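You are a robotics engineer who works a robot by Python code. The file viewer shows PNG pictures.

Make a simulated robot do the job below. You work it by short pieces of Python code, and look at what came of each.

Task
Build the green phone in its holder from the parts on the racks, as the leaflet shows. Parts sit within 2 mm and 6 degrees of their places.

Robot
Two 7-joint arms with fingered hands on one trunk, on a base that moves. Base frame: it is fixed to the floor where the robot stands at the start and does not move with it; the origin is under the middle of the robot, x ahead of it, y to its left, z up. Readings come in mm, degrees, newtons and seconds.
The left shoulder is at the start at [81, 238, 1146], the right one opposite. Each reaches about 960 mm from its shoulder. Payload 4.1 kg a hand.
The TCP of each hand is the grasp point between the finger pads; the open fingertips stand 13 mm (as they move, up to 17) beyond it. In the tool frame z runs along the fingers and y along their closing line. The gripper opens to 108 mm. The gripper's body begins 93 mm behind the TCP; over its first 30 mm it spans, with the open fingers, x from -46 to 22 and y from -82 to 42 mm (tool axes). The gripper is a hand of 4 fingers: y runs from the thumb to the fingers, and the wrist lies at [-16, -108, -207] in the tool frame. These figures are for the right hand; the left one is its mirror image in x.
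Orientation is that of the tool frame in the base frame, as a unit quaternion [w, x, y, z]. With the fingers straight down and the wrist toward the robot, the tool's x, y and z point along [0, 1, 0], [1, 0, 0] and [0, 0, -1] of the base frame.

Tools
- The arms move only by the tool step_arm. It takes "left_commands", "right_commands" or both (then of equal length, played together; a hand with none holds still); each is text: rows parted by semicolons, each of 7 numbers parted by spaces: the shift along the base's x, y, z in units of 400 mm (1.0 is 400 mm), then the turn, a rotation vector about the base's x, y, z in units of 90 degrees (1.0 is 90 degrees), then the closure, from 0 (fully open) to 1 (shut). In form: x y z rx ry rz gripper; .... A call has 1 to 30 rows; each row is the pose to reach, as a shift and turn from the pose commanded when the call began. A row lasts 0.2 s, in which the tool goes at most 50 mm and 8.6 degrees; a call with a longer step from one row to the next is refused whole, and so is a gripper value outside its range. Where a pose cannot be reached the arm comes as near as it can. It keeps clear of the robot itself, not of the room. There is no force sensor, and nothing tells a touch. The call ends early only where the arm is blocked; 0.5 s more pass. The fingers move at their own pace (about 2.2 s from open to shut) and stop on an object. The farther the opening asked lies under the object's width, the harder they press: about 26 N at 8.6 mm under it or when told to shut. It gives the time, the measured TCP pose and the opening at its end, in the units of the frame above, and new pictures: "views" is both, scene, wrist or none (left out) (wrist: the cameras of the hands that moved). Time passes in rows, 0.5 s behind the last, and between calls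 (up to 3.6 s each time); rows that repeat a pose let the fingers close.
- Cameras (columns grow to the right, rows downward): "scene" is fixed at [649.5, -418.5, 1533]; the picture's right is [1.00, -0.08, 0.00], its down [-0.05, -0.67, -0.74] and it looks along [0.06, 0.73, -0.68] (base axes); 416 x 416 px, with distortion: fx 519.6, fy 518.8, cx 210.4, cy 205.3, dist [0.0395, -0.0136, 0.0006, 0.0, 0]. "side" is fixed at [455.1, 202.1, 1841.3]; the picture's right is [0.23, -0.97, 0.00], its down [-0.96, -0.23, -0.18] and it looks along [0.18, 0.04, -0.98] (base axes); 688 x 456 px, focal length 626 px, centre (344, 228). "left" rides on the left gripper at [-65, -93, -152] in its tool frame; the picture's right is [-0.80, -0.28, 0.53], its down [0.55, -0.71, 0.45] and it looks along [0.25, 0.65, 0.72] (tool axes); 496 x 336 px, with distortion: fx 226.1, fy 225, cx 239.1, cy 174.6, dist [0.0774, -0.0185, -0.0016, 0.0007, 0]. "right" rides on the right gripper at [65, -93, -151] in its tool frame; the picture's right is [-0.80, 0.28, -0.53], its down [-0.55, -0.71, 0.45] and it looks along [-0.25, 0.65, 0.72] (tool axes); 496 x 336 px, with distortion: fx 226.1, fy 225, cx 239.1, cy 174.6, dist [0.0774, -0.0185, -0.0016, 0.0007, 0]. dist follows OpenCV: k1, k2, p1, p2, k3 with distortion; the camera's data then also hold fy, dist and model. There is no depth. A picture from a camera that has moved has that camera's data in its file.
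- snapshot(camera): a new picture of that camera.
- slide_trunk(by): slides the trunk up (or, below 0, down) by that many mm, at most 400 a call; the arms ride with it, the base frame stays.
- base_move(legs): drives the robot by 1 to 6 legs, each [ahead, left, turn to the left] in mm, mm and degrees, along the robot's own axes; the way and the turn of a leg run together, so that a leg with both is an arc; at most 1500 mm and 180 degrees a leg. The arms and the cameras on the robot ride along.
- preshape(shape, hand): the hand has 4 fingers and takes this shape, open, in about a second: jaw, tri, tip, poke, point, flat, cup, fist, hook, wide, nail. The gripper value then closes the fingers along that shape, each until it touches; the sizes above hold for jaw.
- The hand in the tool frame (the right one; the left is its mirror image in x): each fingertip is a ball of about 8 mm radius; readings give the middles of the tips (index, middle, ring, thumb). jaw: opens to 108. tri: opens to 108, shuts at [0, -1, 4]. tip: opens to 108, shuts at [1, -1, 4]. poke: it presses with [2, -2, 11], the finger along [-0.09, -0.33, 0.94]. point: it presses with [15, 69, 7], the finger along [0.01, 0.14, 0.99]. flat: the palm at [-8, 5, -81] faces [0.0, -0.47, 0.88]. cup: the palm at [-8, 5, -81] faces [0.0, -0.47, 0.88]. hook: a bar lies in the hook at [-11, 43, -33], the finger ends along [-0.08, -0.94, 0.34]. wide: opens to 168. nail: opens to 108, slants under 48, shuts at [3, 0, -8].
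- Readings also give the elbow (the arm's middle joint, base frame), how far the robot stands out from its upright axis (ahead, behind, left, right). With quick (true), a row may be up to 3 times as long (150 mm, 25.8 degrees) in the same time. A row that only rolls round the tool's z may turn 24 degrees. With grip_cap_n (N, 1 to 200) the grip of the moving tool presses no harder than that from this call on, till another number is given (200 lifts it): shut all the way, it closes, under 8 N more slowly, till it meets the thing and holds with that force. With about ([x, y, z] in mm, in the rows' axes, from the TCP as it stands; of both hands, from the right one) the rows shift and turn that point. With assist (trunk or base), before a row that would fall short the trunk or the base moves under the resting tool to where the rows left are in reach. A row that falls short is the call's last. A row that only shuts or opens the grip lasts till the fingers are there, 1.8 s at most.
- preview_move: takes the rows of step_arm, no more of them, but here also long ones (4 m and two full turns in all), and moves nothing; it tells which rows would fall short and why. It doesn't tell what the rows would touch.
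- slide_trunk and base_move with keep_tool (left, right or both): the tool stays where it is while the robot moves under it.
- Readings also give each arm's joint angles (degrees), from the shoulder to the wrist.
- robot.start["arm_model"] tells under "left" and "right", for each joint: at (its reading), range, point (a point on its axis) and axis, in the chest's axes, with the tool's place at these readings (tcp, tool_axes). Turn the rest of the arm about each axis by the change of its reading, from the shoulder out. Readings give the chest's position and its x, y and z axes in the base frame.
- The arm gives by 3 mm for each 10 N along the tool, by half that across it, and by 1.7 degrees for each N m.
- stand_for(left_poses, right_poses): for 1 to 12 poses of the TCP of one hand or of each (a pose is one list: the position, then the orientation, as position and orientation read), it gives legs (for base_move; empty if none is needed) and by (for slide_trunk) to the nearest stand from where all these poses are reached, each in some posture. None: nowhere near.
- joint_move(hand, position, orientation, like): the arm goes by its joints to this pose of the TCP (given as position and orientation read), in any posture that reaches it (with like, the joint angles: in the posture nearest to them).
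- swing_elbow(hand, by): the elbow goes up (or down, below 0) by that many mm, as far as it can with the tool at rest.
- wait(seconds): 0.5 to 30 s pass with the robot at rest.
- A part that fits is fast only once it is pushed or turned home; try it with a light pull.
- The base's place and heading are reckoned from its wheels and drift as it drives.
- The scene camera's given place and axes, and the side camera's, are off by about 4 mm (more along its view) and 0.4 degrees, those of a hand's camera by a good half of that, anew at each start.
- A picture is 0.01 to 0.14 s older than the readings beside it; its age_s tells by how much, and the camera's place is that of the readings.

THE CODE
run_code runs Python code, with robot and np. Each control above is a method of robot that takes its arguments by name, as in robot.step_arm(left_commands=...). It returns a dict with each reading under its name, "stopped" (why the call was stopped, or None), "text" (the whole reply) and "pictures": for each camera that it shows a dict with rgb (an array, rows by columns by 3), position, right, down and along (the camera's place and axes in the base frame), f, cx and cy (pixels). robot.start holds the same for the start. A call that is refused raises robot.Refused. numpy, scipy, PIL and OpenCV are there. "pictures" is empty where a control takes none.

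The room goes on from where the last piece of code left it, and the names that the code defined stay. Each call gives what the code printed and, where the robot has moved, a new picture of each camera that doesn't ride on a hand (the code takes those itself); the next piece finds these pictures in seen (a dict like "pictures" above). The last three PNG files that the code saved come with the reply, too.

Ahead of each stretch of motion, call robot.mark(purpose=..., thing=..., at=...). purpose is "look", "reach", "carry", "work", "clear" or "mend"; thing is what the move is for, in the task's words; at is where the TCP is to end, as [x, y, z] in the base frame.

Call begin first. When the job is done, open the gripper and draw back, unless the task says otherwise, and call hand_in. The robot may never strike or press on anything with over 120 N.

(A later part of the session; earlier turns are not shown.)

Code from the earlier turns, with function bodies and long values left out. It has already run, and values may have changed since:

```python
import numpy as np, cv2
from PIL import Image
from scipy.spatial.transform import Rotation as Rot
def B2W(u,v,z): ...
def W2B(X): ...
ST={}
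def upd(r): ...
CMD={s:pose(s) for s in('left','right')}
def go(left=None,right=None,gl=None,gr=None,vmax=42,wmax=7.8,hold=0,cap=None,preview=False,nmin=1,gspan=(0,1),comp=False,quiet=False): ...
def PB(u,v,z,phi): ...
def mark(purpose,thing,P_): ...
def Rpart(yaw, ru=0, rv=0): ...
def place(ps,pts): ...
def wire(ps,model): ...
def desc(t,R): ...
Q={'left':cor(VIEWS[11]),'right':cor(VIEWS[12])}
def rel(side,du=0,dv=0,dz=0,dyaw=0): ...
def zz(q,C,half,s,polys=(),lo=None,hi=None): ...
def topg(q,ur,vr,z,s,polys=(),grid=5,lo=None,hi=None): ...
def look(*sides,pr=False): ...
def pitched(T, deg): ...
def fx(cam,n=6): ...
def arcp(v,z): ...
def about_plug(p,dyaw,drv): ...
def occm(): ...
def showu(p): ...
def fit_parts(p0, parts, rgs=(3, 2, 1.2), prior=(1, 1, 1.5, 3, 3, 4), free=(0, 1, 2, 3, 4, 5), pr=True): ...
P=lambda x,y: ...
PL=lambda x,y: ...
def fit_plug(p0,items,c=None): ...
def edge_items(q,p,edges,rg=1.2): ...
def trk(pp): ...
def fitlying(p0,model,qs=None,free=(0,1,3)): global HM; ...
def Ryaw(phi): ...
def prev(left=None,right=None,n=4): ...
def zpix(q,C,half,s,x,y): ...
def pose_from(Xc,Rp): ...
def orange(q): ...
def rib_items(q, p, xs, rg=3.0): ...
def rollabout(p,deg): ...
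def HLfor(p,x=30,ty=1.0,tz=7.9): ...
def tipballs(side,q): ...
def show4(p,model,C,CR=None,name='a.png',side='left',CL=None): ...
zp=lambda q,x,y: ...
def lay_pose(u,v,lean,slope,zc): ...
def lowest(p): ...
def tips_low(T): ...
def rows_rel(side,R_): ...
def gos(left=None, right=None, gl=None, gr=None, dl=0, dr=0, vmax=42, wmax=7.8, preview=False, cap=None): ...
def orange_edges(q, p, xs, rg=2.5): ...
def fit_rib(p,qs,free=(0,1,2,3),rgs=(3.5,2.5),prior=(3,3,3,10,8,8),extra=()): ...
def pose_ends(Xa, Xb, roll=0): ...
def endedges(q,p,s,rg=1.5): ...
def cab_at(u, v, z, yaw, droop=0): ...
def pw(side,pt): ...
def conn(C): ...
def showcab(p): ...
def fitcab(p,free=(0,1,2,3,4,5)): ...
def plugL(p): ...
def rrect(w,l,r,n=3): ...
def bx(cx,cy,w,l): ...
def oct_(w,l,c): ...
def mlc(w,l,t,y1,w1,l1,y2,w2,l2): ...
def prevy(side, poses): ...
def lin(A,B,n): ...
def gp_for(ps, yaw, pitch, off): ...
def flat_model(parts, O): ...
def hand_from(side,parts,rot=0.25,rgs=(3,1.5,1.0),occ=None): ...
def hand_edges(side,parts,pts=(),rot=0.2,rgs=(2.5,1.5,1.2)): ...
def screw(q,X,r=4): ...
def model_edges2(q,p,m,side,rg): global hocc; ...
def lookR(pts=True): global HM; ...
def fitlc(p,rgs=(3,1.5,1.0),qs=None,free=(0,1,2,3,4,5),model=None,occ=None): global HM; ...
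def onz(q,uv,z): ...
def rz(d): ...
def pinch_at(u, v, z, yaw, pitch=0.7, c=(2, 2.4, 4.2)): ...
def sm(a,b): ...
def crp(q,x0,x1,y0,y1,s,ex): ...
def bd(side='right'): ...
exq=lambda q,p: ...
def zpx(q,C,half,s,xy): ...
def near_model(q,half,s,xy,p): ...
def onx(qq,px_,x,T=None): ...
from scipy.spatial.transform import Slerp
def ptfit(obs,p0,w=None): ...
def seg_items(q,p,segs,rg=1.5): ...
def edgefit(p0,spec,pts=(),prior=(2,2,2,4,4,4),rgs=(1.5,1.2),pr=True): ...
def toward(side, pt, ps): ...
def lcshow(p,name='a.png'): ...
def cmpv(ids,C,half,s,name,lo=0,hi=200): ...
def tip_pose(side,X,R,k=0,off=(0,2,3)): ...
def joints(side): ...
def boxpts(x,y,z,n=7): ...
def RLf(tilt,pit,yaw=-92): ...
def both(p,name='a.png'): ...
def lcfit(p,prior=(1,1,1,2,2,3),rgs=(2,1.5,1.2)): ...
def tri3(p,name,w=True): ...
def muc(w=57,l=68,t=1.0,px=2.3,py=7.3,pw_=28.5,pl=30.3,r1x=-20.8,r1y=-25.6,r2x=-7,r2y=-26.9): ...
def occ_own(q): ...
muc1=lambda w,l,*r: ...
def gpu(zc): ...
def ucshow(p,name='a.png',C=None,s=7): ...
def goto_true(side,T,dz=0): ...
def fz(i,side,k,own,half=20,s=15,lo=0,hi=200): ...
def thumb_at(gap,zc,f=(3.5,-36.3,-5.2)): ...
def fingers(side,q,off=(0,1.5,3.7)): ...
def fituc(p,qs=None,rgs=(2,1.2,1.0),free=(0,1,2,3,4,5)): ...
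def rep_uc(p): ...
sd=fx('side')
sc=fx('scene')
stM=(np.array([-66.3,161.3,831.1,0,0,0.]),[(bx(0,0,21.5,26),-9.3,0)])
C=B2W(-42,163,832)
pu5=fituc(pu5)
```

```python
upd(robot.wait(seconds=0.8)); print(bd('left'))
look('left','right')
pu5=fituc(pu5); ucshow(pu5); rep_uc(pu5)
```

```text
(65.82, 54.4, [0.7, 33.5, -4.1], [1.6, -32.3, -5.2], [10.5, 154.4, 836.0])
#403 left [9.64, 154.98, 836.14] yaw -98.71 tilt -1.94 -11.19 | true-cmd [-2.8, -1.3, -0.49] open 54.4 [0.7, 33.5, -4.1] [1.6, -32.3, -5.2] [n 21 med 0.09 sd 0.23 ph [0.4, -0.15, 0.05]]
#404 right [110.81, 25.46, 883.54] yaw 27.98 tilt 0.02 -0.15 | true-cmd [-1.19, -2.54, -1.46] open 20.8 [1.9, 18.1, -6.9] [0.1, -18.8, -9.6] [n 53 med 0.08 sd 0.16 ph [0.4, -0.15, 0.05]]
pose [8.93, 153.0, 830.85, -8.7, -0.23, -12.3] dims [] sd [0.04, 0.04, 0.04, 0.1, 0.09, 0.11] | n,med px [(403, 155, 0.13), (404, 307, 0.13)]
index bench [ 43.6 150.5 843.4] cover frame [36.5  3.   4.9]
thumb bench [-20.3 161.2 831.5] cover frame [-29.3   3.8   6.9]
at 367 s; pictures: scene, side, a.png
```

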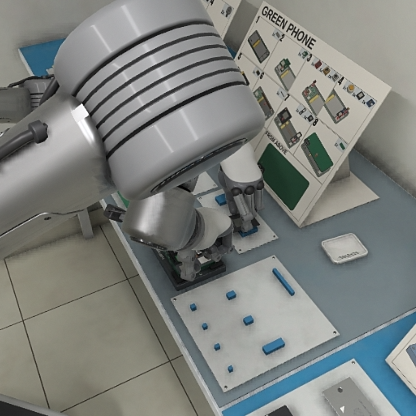

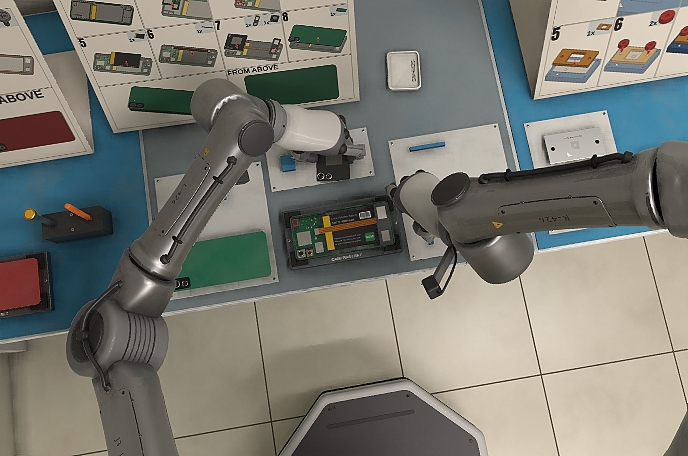

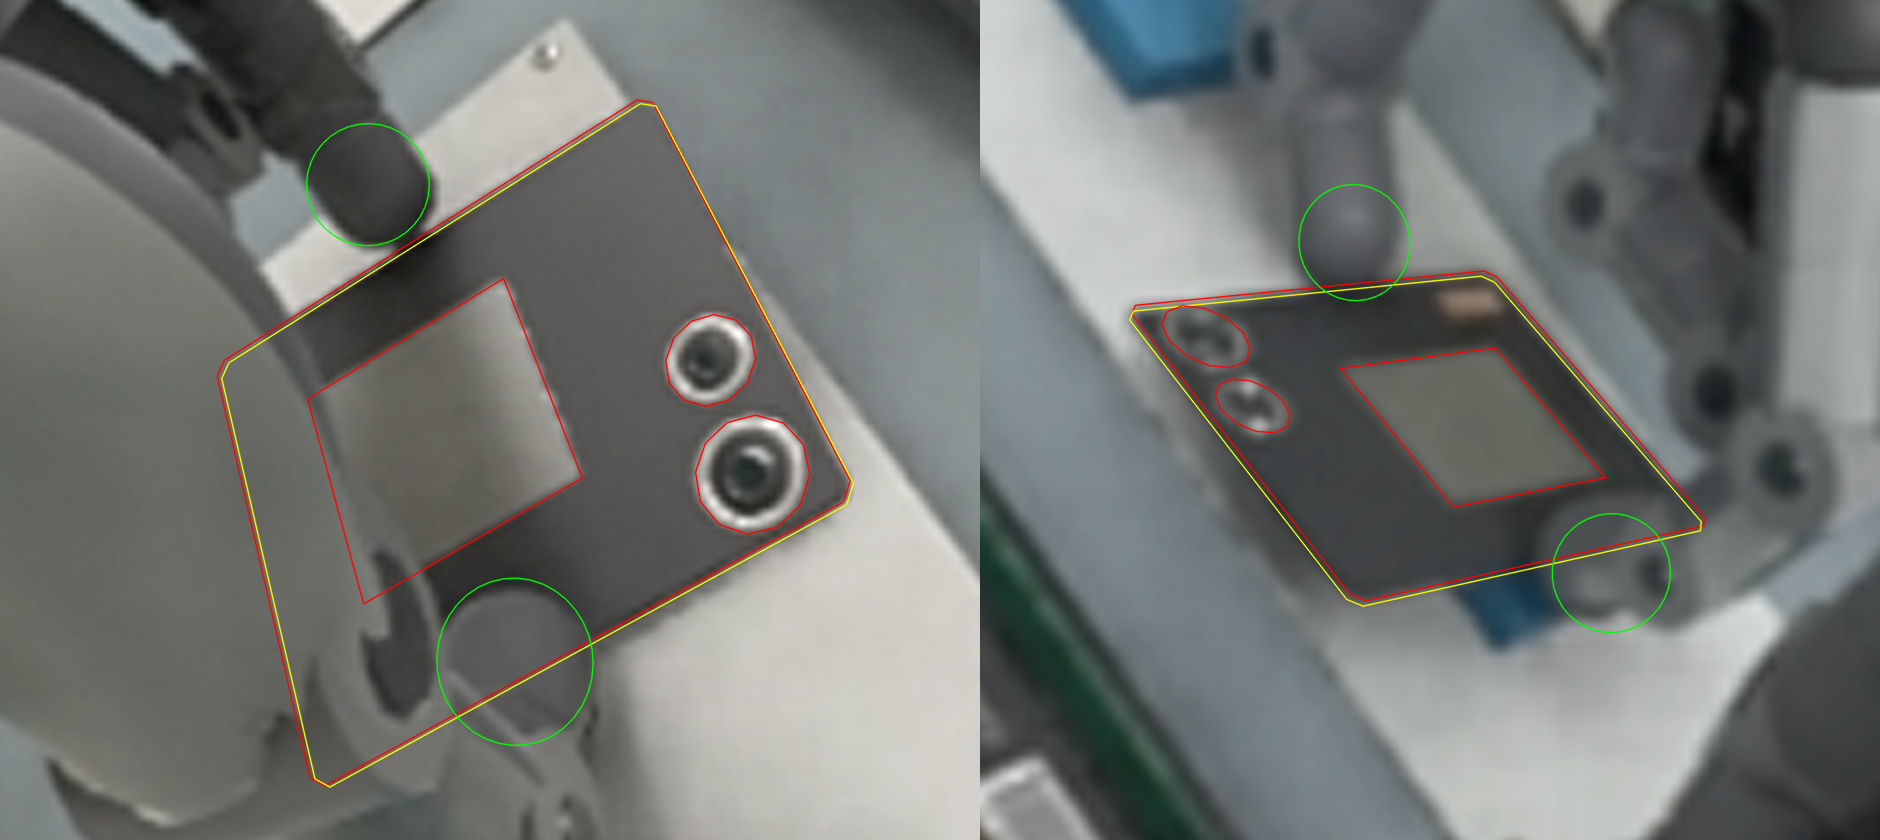

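```python
T=pitched(rel('left',-0.3,0,0.6),-2.2)
r=go(left=[T],gl=0.585,nmin=4,hold=2,quiet=True); print(bd('left'))
look('left','right')
pu5=fituc(pu5); ucshow(pu5); rep_uc(pu5)
print(fituc(pu5,qs=[Q['right'],fx('side')]))
```

```text
(63.57, 52.4, [0.2, 31.5, -5.0], [2.0, -32.0, -7.4], [10.8, 154.6, 836.4])
#405 left [8.11, 155.36, 837.32] yaw -98.62 tilt -1.42 -9.65 | true-cmd [-4.04, -0.92, 0.09] open 52.4 [0.2, 31.5, -5.0] [2.0, -32.0, -7.4] [n 19 med 0.05 sd 0.47 ph [0.4, -0.15, 0.05]]
#406 right [110.92, 25.61, 883.28] yaw 28.02 tilt 0.03 -0.08 | true-cmd [-1.08, -2.39, -1.72] open 20.8 [1.9, 18.1, -6.9] [0.1, -18.8, -9.6] [n 47 med 0.07 sd 0.17 ph [0.4, -0.15, 0.05]]
pose [10.25, 152.21, 831.48, -9.4, 0.07, -6.06] dims [] sd [0.04, 0.04, 0.04, 0.1, 0.09, 0.1] | n,med px [(405, 157, 0.13), (406, 302, 0.13)]
index bench [ 40.1 150.7 844.2] cover frame [30.8  3.6  9.5]
thumb bench [-21.9 161.9 835.8] cover frame [-32.7   4.4   7.7]
pose [10.12, 152.64, 831.12, -9.41, 0.14, -6.15] dims [] sd [0.05, 0.08, 0.09, 0.12, 0.11, 0.15] | n,med px [(406, 303, 0.12), (None, 242, 0.13)]
[ 10.1 152.6 831.1  -9.4   0.1  -6.1]
at 368 s; pictures: scene, side, a.png
```

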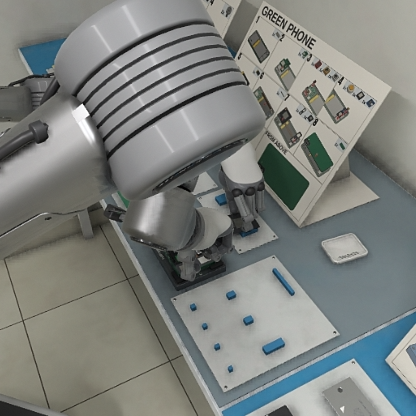

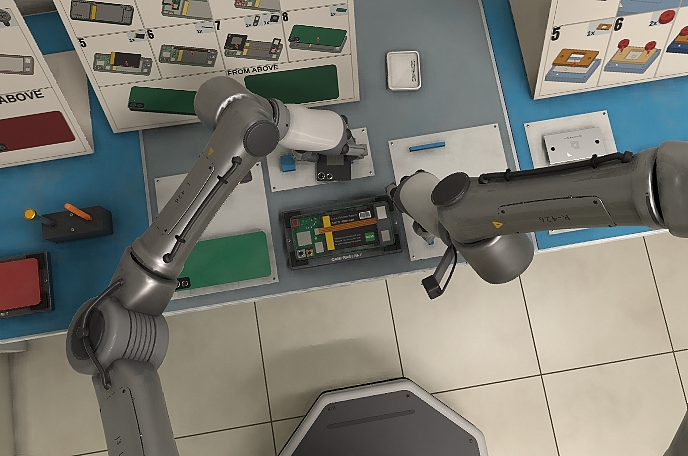

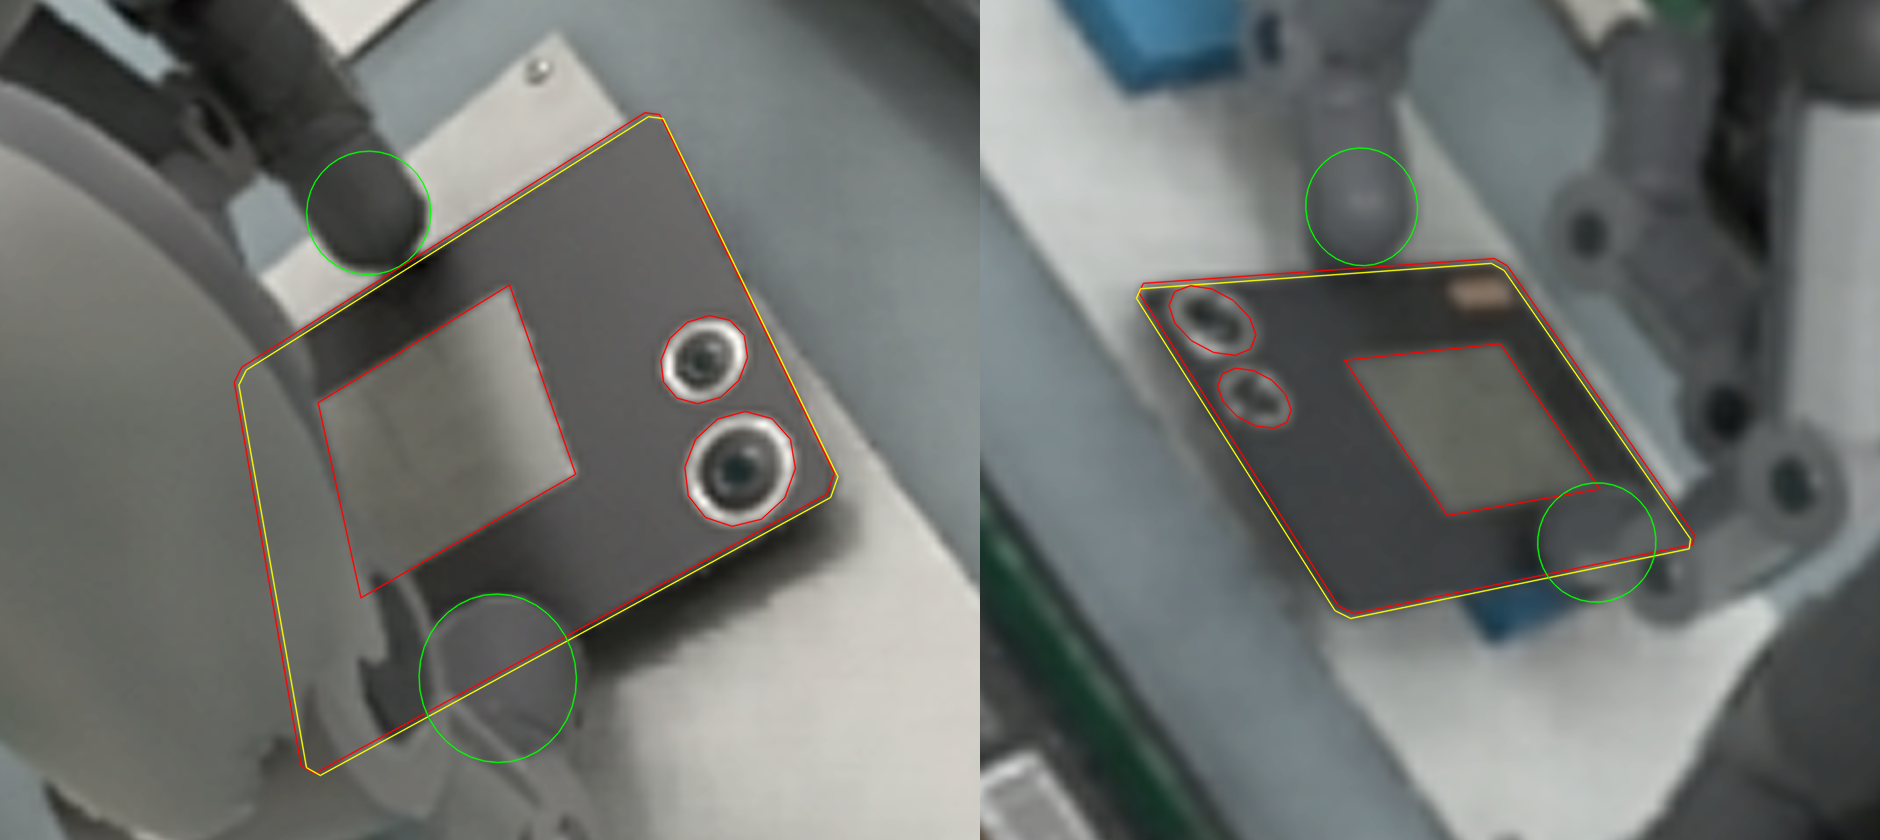

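```python
T=pitched(rel('left',0,0,-1.3),-2.0)
r=go(left=[T],nmin=4,hold=1,quiet=True); print(bd('left'))
look('left','right')
pu5=fituc(pu5); ucshow(pu5); rep_uc(pu5)
print(fituc(pu5,qs=[Q['right'],fx('side')]))
```

```text
(61.45, 45.6, [-0.1, 30.2, -7.6], [2.0, -31.2, -9.0], [9.3, 154.5, 835.4])
#407 left [7.84, 155.67, 836.04] yaw -98.71 tilt -1.25 -7.61 | true-cmd [-4.31, -0.61, 0.11] open 45.6 [-0.1, 30.2, -7.6] [2.0, -31.2, -9.0] [n 20 med 0.06 sd 0.45 ph [0.4, -0.15, 0.05]]
#408 right [110.8, 25.56, 883.46] yaw 27.99 tilt 0.02 -0.14 | true-cmd [-1.2, -2.44, -1.54] open 20.8 [1.9, 18.1, -6.9] [0.1, -18.8, -9.6] [n 52 med 0.07 sd 0.16 ph [0.4, -0.15, 0.05]]
pose [6.56, 152.18, 829.87, -5.5, -0.02, -13.02] dims [] sd [0.04, 0.04, 0.04, 0.09, 0.09, 0.11] | n,med px [(407, 163, 0.24), (408, 314, 0.13)]
index bench [ 38.4 150.9 844.2] cover frame [34.2  2.   6.8]
thumb bench [-21.7 162.2 837.3] cover frame [-26.7   7.5  13.6]
pose [6.57, 152.43, 829.7, -5.33, -0.03, -12.7] dims [] sd [0.05, 0.07, 0.08, 0.12, 0.1, 0.13] | n,med px [(408, 312, 0.12), (None, 263, 0.15)]
[  6.6 152.4 829.7  -5.3  -0.  -12.7]
at 370 s; pictures: scene, side, a.png
```

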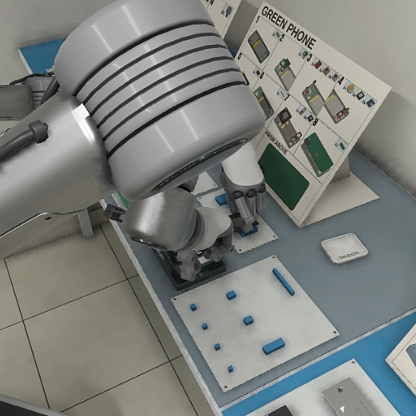

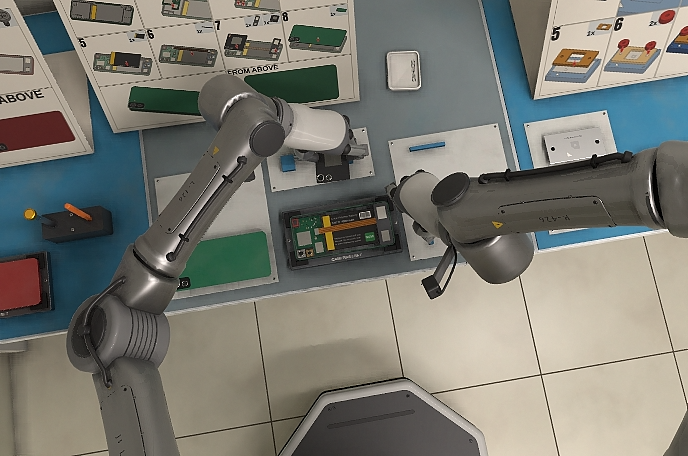

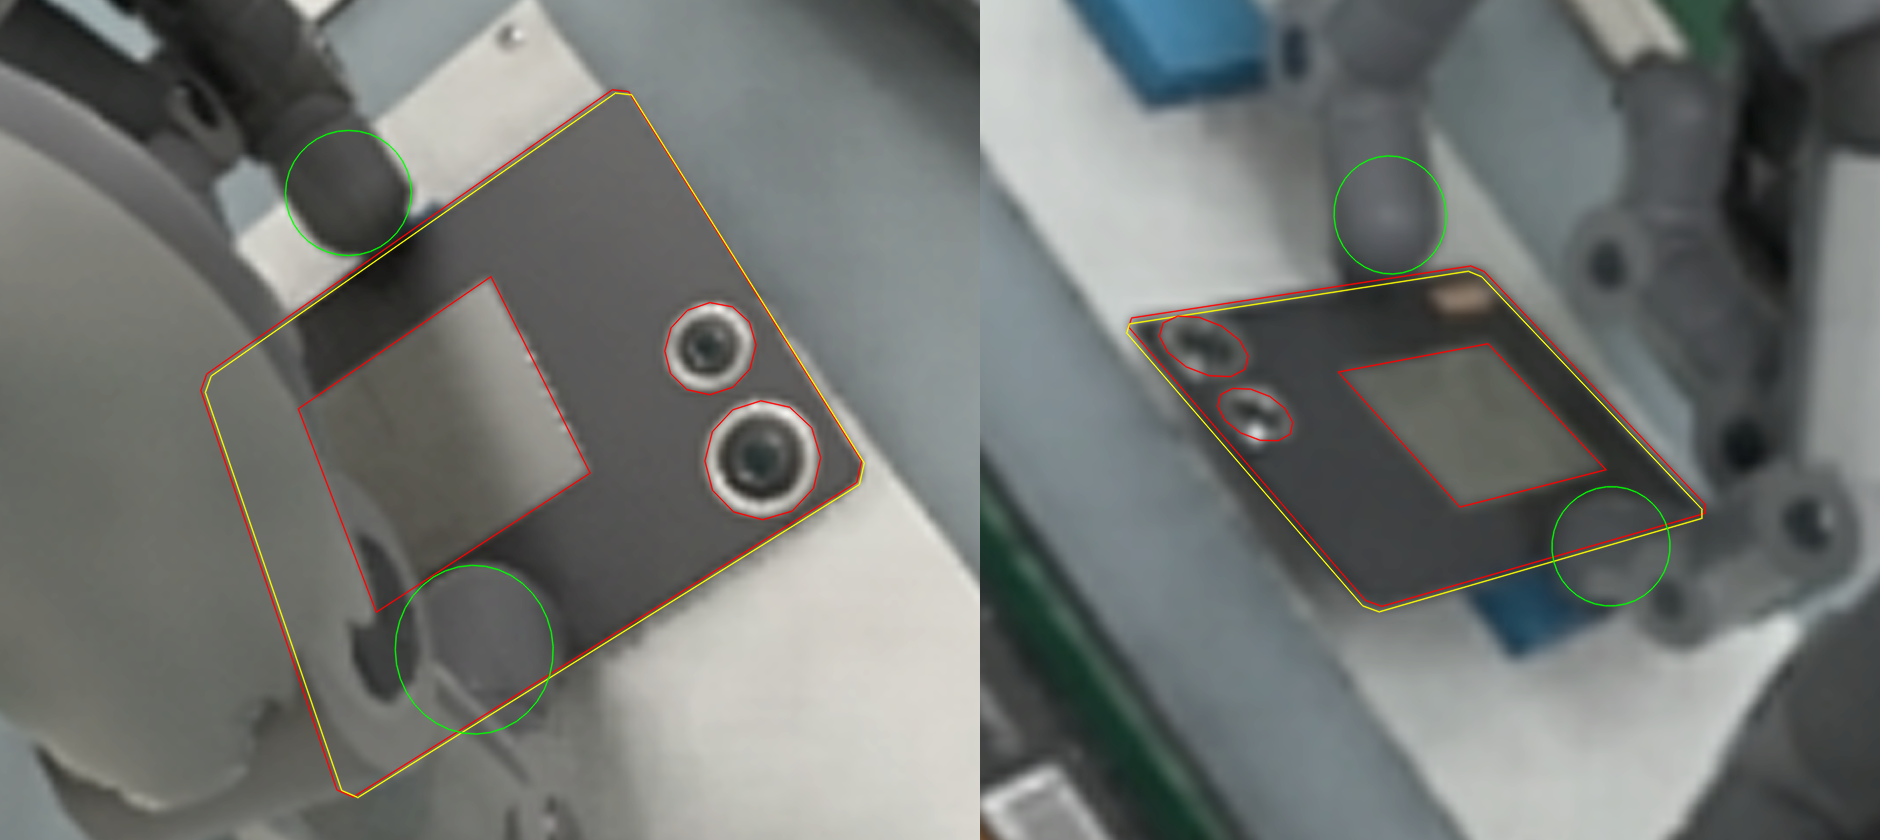

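```python
pu6=(pu5+np.array([6.57,152.43,829.7,-5.33,-0.03,-12.7]))/2
Rh=pitched(PB(0,0,0,-95.4),8)[1]
eL=place(pu6,[(-28.4,0,0)])[0]; ex_=Rpart(pu6[3],0,0)[:,0]; print(W2B(eL))
Ta=thumb_at(7.0,833.0,f=(3.3,-37.2,-4.3)); print(desc(*Ta),desc(*Q['left']['tool']))
Tc=goto_true('left',Ta,0)
c0=CMD['left']; dlt=W2B(Tc[0])-W2B(c0[0]); print(dlt)
sl=Slerp([0,1],Rot.from_matrix([c0[1],Tc[1]]))
mid=(c0[0]+(Tc[0]-c0[0])*np.array([0.6,0.6,0])+[0,0,3.0],sl(0.5).as_matrix())
mark('mend','upper cover: push it back onto its stand',Ta)
r=go(left=[mid,Tc],gl=0.465,nmin=6,gspan=(0,0.5),cap=5,quiet=True); print(bd('left'))
look('left','right')
pu6=fituc(pu6); ucshow(pu6); rep_uc(pu6)
```

```text
[-21.  155.  823.5]
[7.0, 149.02, 837.37] yaw -95.40 tilt -0.75 -7.96 [7.84, 155.67, 836.04] yaw -98.71 tilt -1.25 -7.61
[-0.8 -6.6  1.3]
(74.57, 57.5, [-0.4, 37.0, -3.5], [2.8, -37.5, -3.5], [8.7, 148.2, 836.8])
#409 left [7.36, 149.38, 837.57] yaw -95.33 tilt -0.88 -7.97 | true-cmd [-3.94, -0.26, 0.31] open 57.5 [-0.4, 37.0, -3.5] [2.8, -37.5, -3.5] [n 19 med 0.05 sd 0.29 ph [0.4, -0.15, 0.05]]
#410 right [110.82, 25.49, 883.54] yaw 27.99 tilt 0.02 -0.14 | true-cmd [-1.18, -2.51, -1.46] open 20.8 [1.9, 18.1, -6.9] [0.1, -18.8, -9.6] [n 51 med 0.07 sd 0.16 ph [0.4, -0.15, 0.05]]
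pose [6.51, 152.28, 829.77, -5.37, -0.03, -12.85] dims [] sd [0.04, 0.04, 0.05, 0.1, 0.09, 0.11] | n,med px [(409, 119, 0.12), (410, 332, 0.13)]
index bench [ 45.3 145.4 842.7] cover frame [41.2 -3.   4. ]
thumb bench [-27.8 155.5 832.3] cover frame [-33.1   0.1  10.2]
at 371 s; pictures: scene, side, a.png
```

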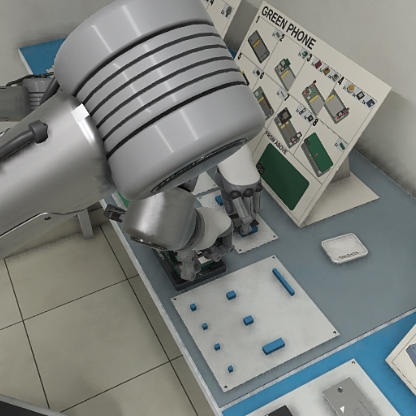

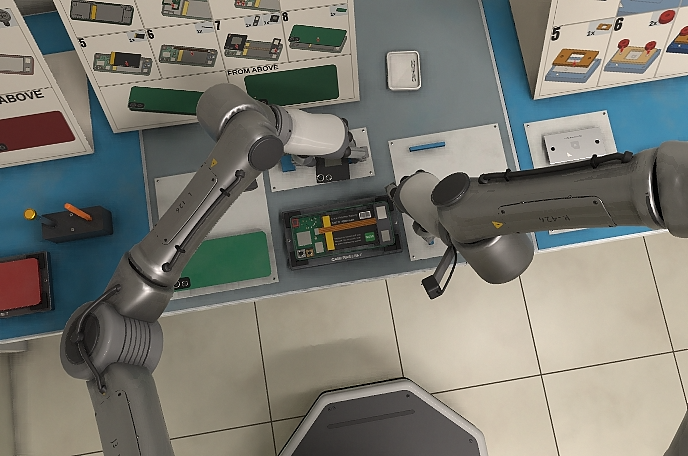

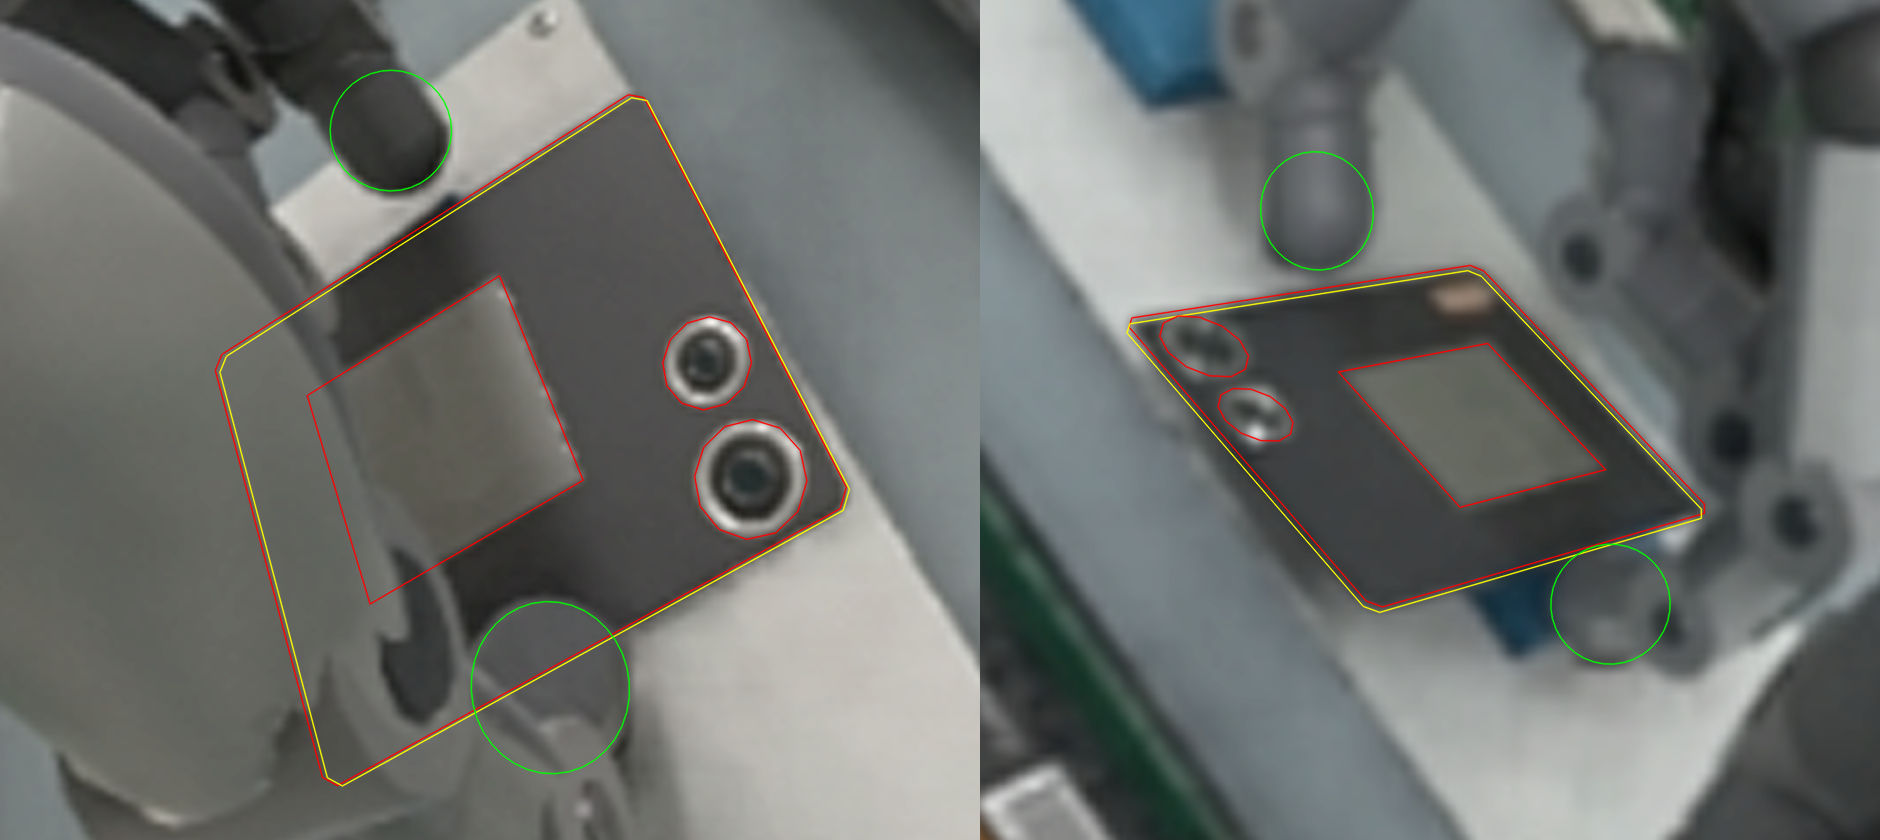

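```python
rows_rel('left',[(1,0.1,-0.6,0.465),(3.5,0.4,-0.8,0.465),(7,0.9,-0.8,0.465),(10.5,1.4,-0.8,0.465),(13,1.8,-0.8,0.465),(14,2,-0.8,0.465)]); print(bd('left'))
look('left','right')
g=pu6.copy(); g[0]+=7; g[2]+=1; g[5]=-15
pu7=fituc(g,rgs=(4,2.5,1.5,1.0)); ucshow(pu7); rep_uc(pu7)
```

```text
(74.97, 57.6, [-0.4, 37.0, -3.5], [2.8, -37.9, -4.0], [21.2, 150.2, 837.1])
#411 left [20.6, 151.28, 837.79] yaw -95.31 tilt -0.74 -7.63 | true-cmd [-4.71, -0.36, 1.33] open 57.6 [-0.4, 37.0, -3.5] [2.8, -37.9, -4.0] [n 21 med 0.06 sd 0.16 ph [0.4, -0.15, 0.05]]
#412 right [110.83, 25.41, 883.38] yaw 27.99 tilt 0.03 -0.13 | true-cmd [-1.17, -2.59, -1.62] open 20.8 [1.9, 18.1, -6.9] [0.1, -18.8, -9.6] [n 54 med 0.07 sd 0.16 ph [0.4, -0.15, 0.05]]
pose [14.17, 152.54, 831.94, -8.85, -1.11, -16.73] dims [] sd [0.04, 0.04, 0.05, 0.09, 0.09, 0.11] | n,med px [(411, 125, 0.12), (412, 350, 0.13)]
index bench [ 58.6 147.3 842.7] cover frame [45.9  1.8 -2.6]
thumb bench [-15.1 157.4 833.2] cover frame [-28.1   0.4   9.8]
at 373 s; pictures: scene, side, a.png
```

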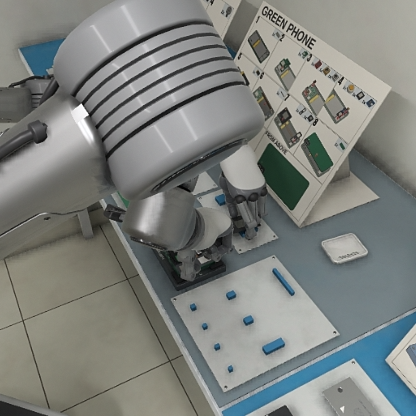

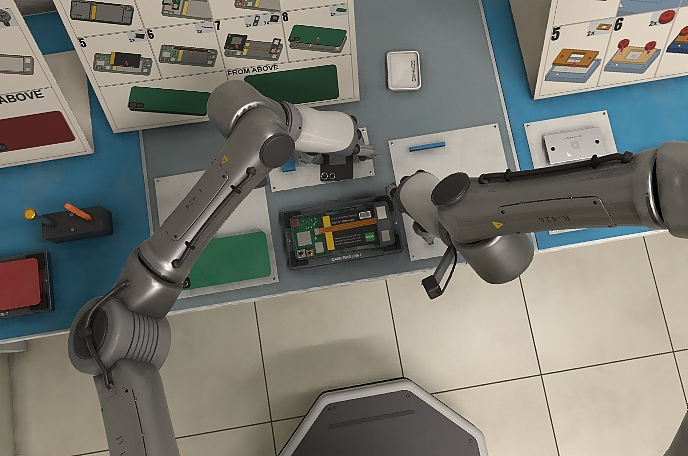

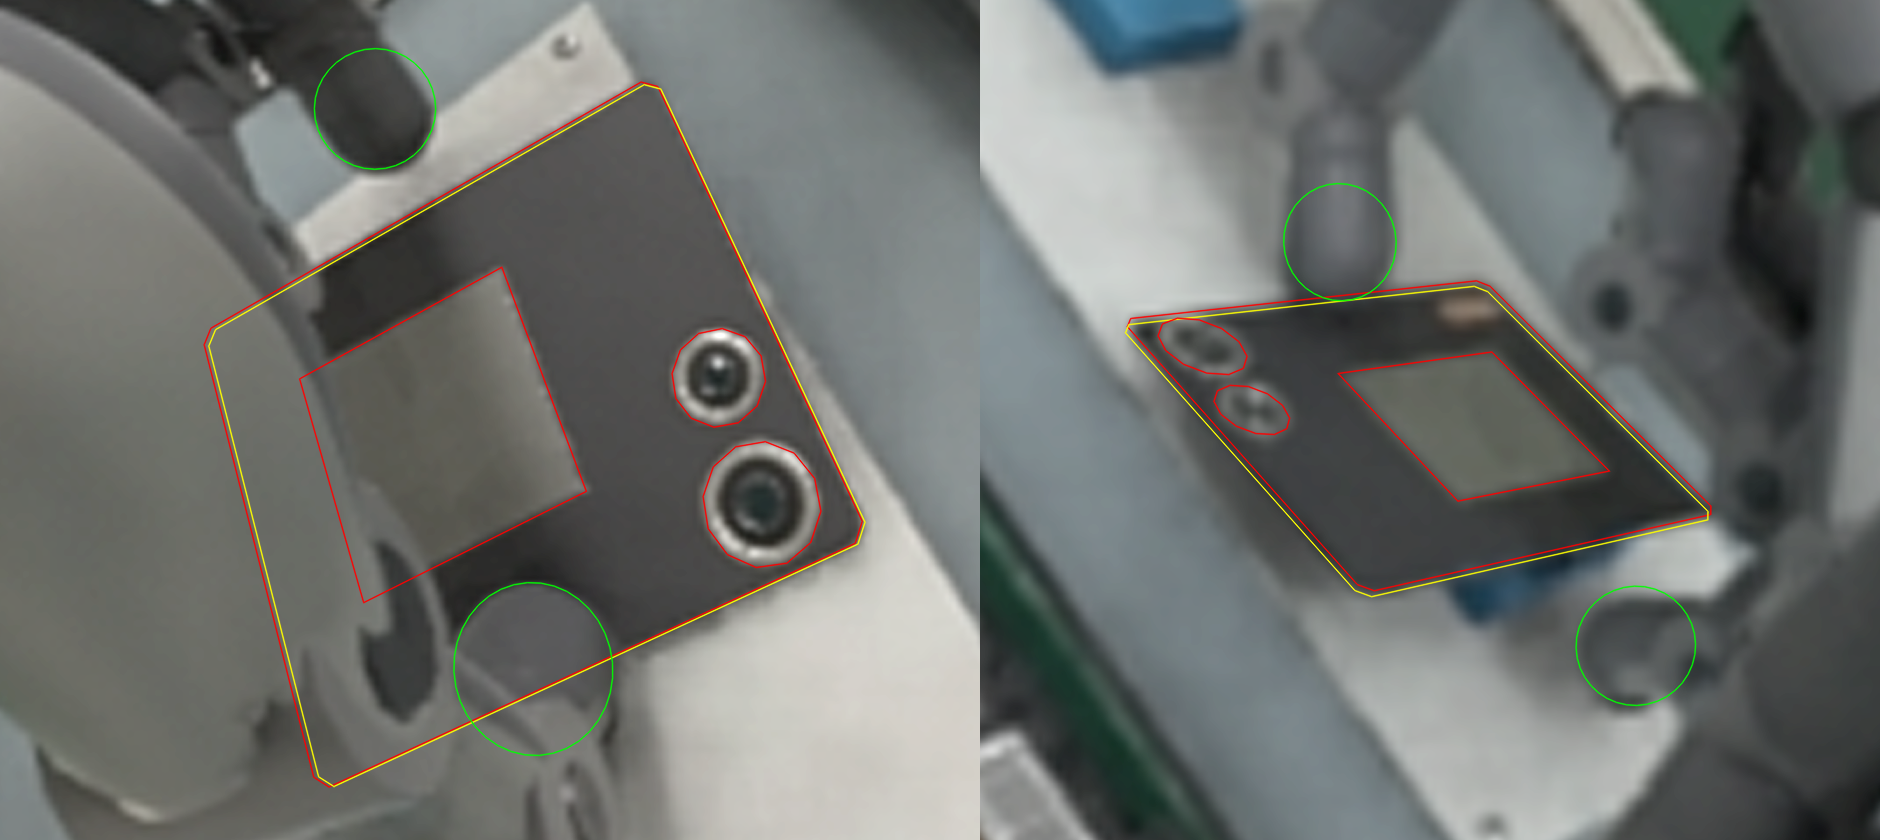

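```python
fT=np.array([2.8,-37.7,-3.8])+[0,1.5,3.7]
def thumb_pose(u,v,z,pitch,yaw):
    R=pitched(PB(0,0,0,yaw),pitch)[1]; return (B2W(u,v,z)-R@fT,R)
Wt=[thumb_pose(-10,158.6,832.9,7.6,-95.5),thumb_pose(-7,159.6,835,5.5,-96),thumb_pose(-3.6,160.8,840.3,1.2,-97)]
W=[goto_true('left',T) for T in Wt]
r=go(left=W,vmax=2.6,wmax=1.5,nmin=8,quiet=True); print(bd('left'))
look('left','right')
g=np.array([25.5,155,832.1,-9,0,0])
sd=fx('side')
Image.fromarray(np.hstack([topg(Q['right'],(-30,70),(110,200),832.1,7,grid=10,lo=0,hi=200),topg(Q['left'],(-30,70),(110,200),832.1,7,grid=10,lo=0,hi=200)])).save('b.png')
pu8=fituc(g,rgs=(4,2.5,1.5,1.0)); ucshow(pu8); rep_uc(pu8)
```

```text
(74.39, 57.5, [-0.4, 37.0, -3.5], [3.1, -37.3, -4.4], [33.7, 151.1, 839.7])
#413 left [33.2, 152.6, 839.28] yaw -97.16 tilt 0.06 -1.73 | true-cmd [-3.49, -1.37, -0.35] open 57.5 [-0.4, 37.0, -3.5] [3.1, -37.3, -4.4] [n 21 med 0.06 sd 0.14 ph [0.4, -0.15, 0.05]]
#414 right [110.85, 25.59, 883.48] yaw 28.00 tilt 0.02 -0.10 | true-cmd [-1.15, -2.41, -1.52] open 20.8 [1.9, 18.1, -6.9] [0.1, -18.8, -9.6] [n 44 med 0.09 sd 0.17 ph [0.4, -0.15, 0.05]]
pose [27.23, 153.33, 834.08, -12.07, -0.09, -10.23] dims [] sd [0.04, 0.04, 0.05, 0.09, 0.09, 0.11] | n,med px [(413, 143, 0.13), (414, 323, 0.13)]
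index bench [ 71.3 147.4 840.2] cover frame [44.7  3.5 -1.8]
thumb bench [ -1.9 160.1 838.9] cover frame [-28.7   0.8  10. ]
at 375 s; pictures: scene, side, b.png, a.png
```

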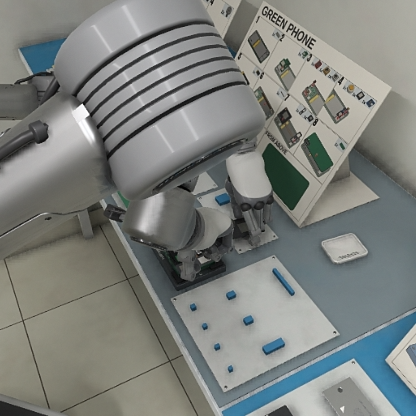

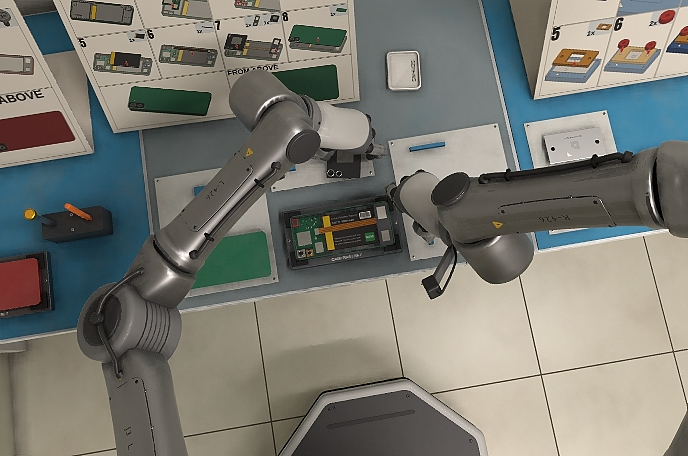

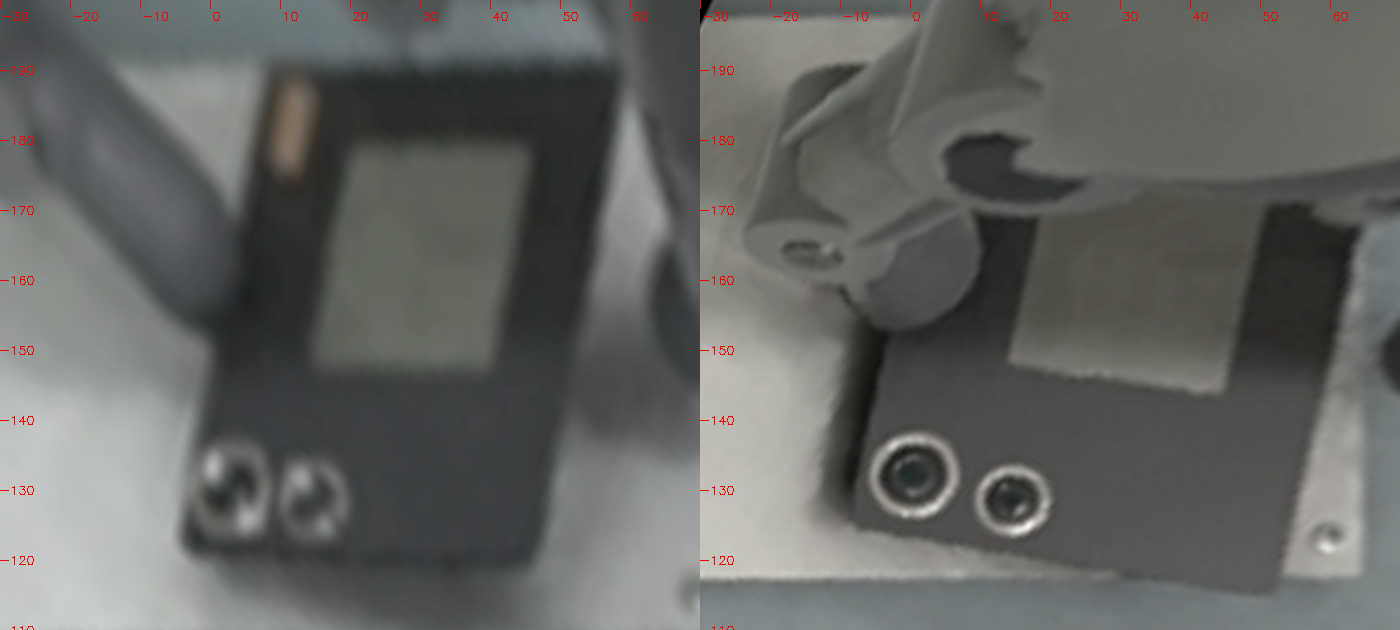

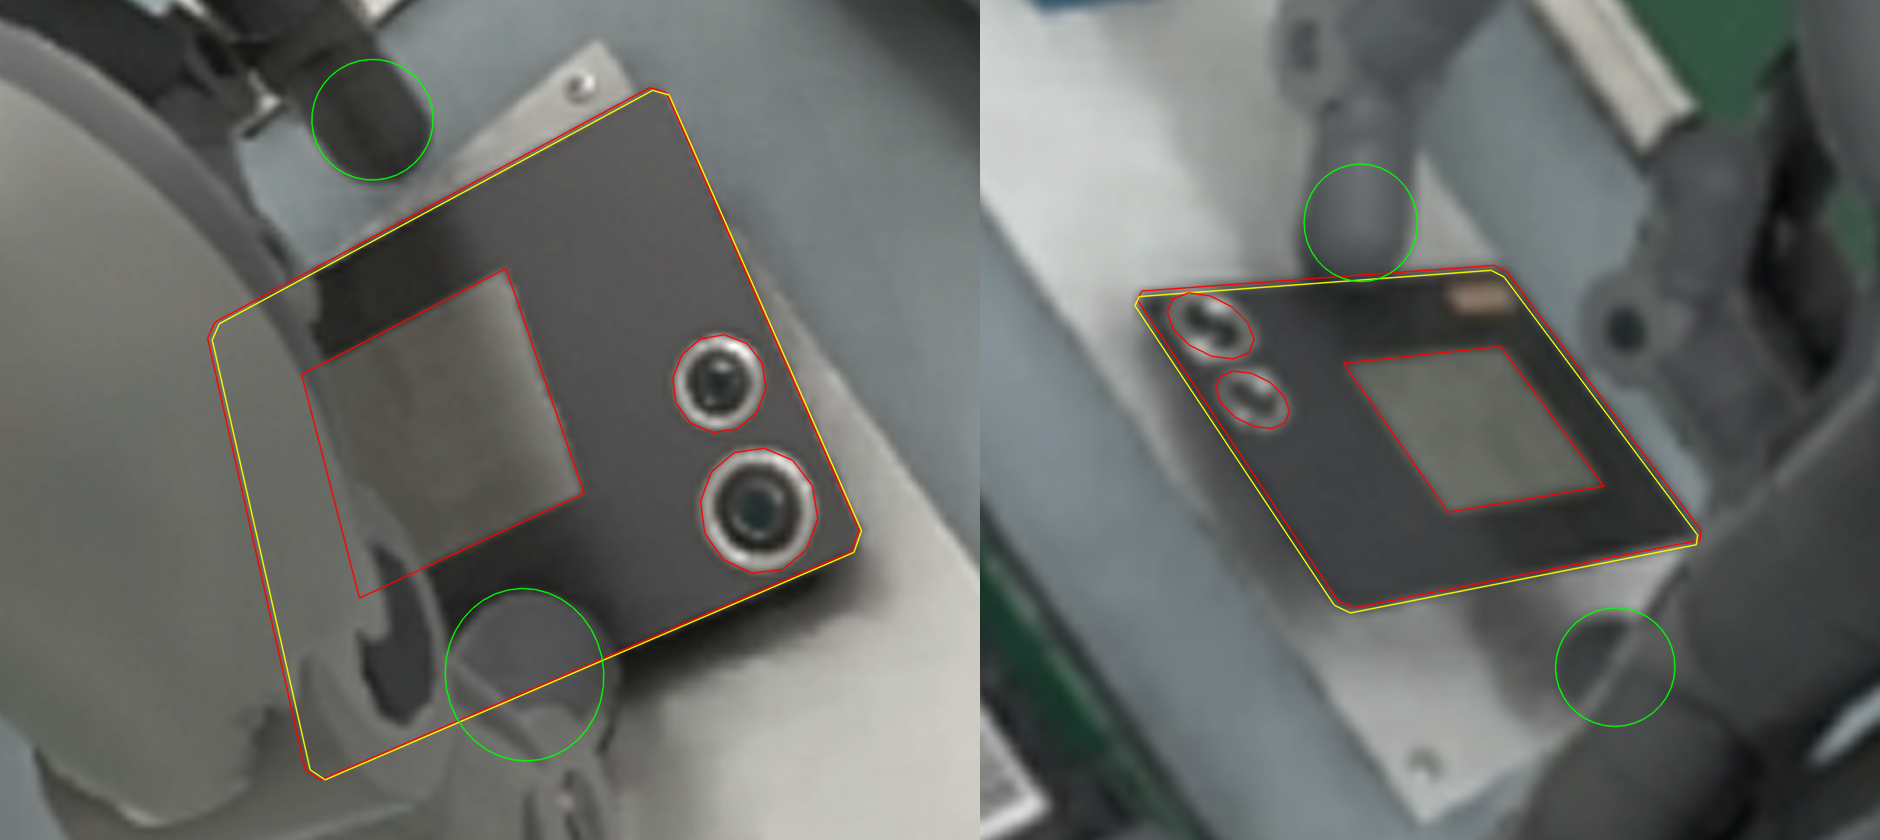

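```python
def thumb_pose(u,v,z,pitch,yaw,f):
    R=pitched(PB(0,0,0,yaw),pitch)[1]; return (B2W(u,v,z)-R@(np.array(f)+[0,1.5,3.7]),R)
T=thumb_pose(-1.0,159.6,841.6,-0.6,-101.5,(2.2,-32.3,-7.6)); print(desc(*T))
r=go(left=[goto_true('left',T,-0.6)],gl=0.555,nmin=8,cap=10,quiet=True); print(bd('left'))
look('left','right')
g=np.array([27.5,153.3,832.1,-12,0,0])
pu8=fituc(g,rgs=(4,2.5,1.5,1.0)); ucshow(pu8); rep_uc(pu8)
```

```text
[28.7, 151.31, 837.38] yaw -101.50 tilt 0.12 0.59
(61.56, 51.1, [-0.8, 30.8, -5.6], [1.5, -30.7, -7.2], [28.3, 150.2, 838.0])
#415 left [28.91, 151.86, 838.07] yaw -101.50 tilt -0.15 0.73 | true-cmd [-3.28, -0.82, 0.94] open 51.1 [-0.8, 30.8, -5.6] [1.5, -30.7, -7.2] [n 21 med 0.05 sd 0.32 ph [0.4, -0.15, 0.05]]
#416 right [110.95, 25.6, 883.25] yaw 27.99 tilt 0.03 -0.11 | true-cmd [-1.05, -2.4, -1.75] open 20.8 [1.9, 18.1, -6.9] [0.1, -18.8, -9.6] [n 45 med 0.07 sd 0.16 ph [0.4, -0.15, 0.05]]
pose [28.84, 150.78, 832.36, -14.13, 2.38, -0.12] dims [] sd [0.04, 0.05, 0.05, 0.1, 0.11, 0.12] | n,med px [(415, 152, 0.14), (416, 291, 0.12)]
index bench [ 60.4 144.6 839.6] cover frame [32.1  2.1  7.4]
thumb bench [  0.6 159.2 841.9] cover frame [-29.5   1.6   9.3]
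at 377 s; pictures: scene, side, a.png
```

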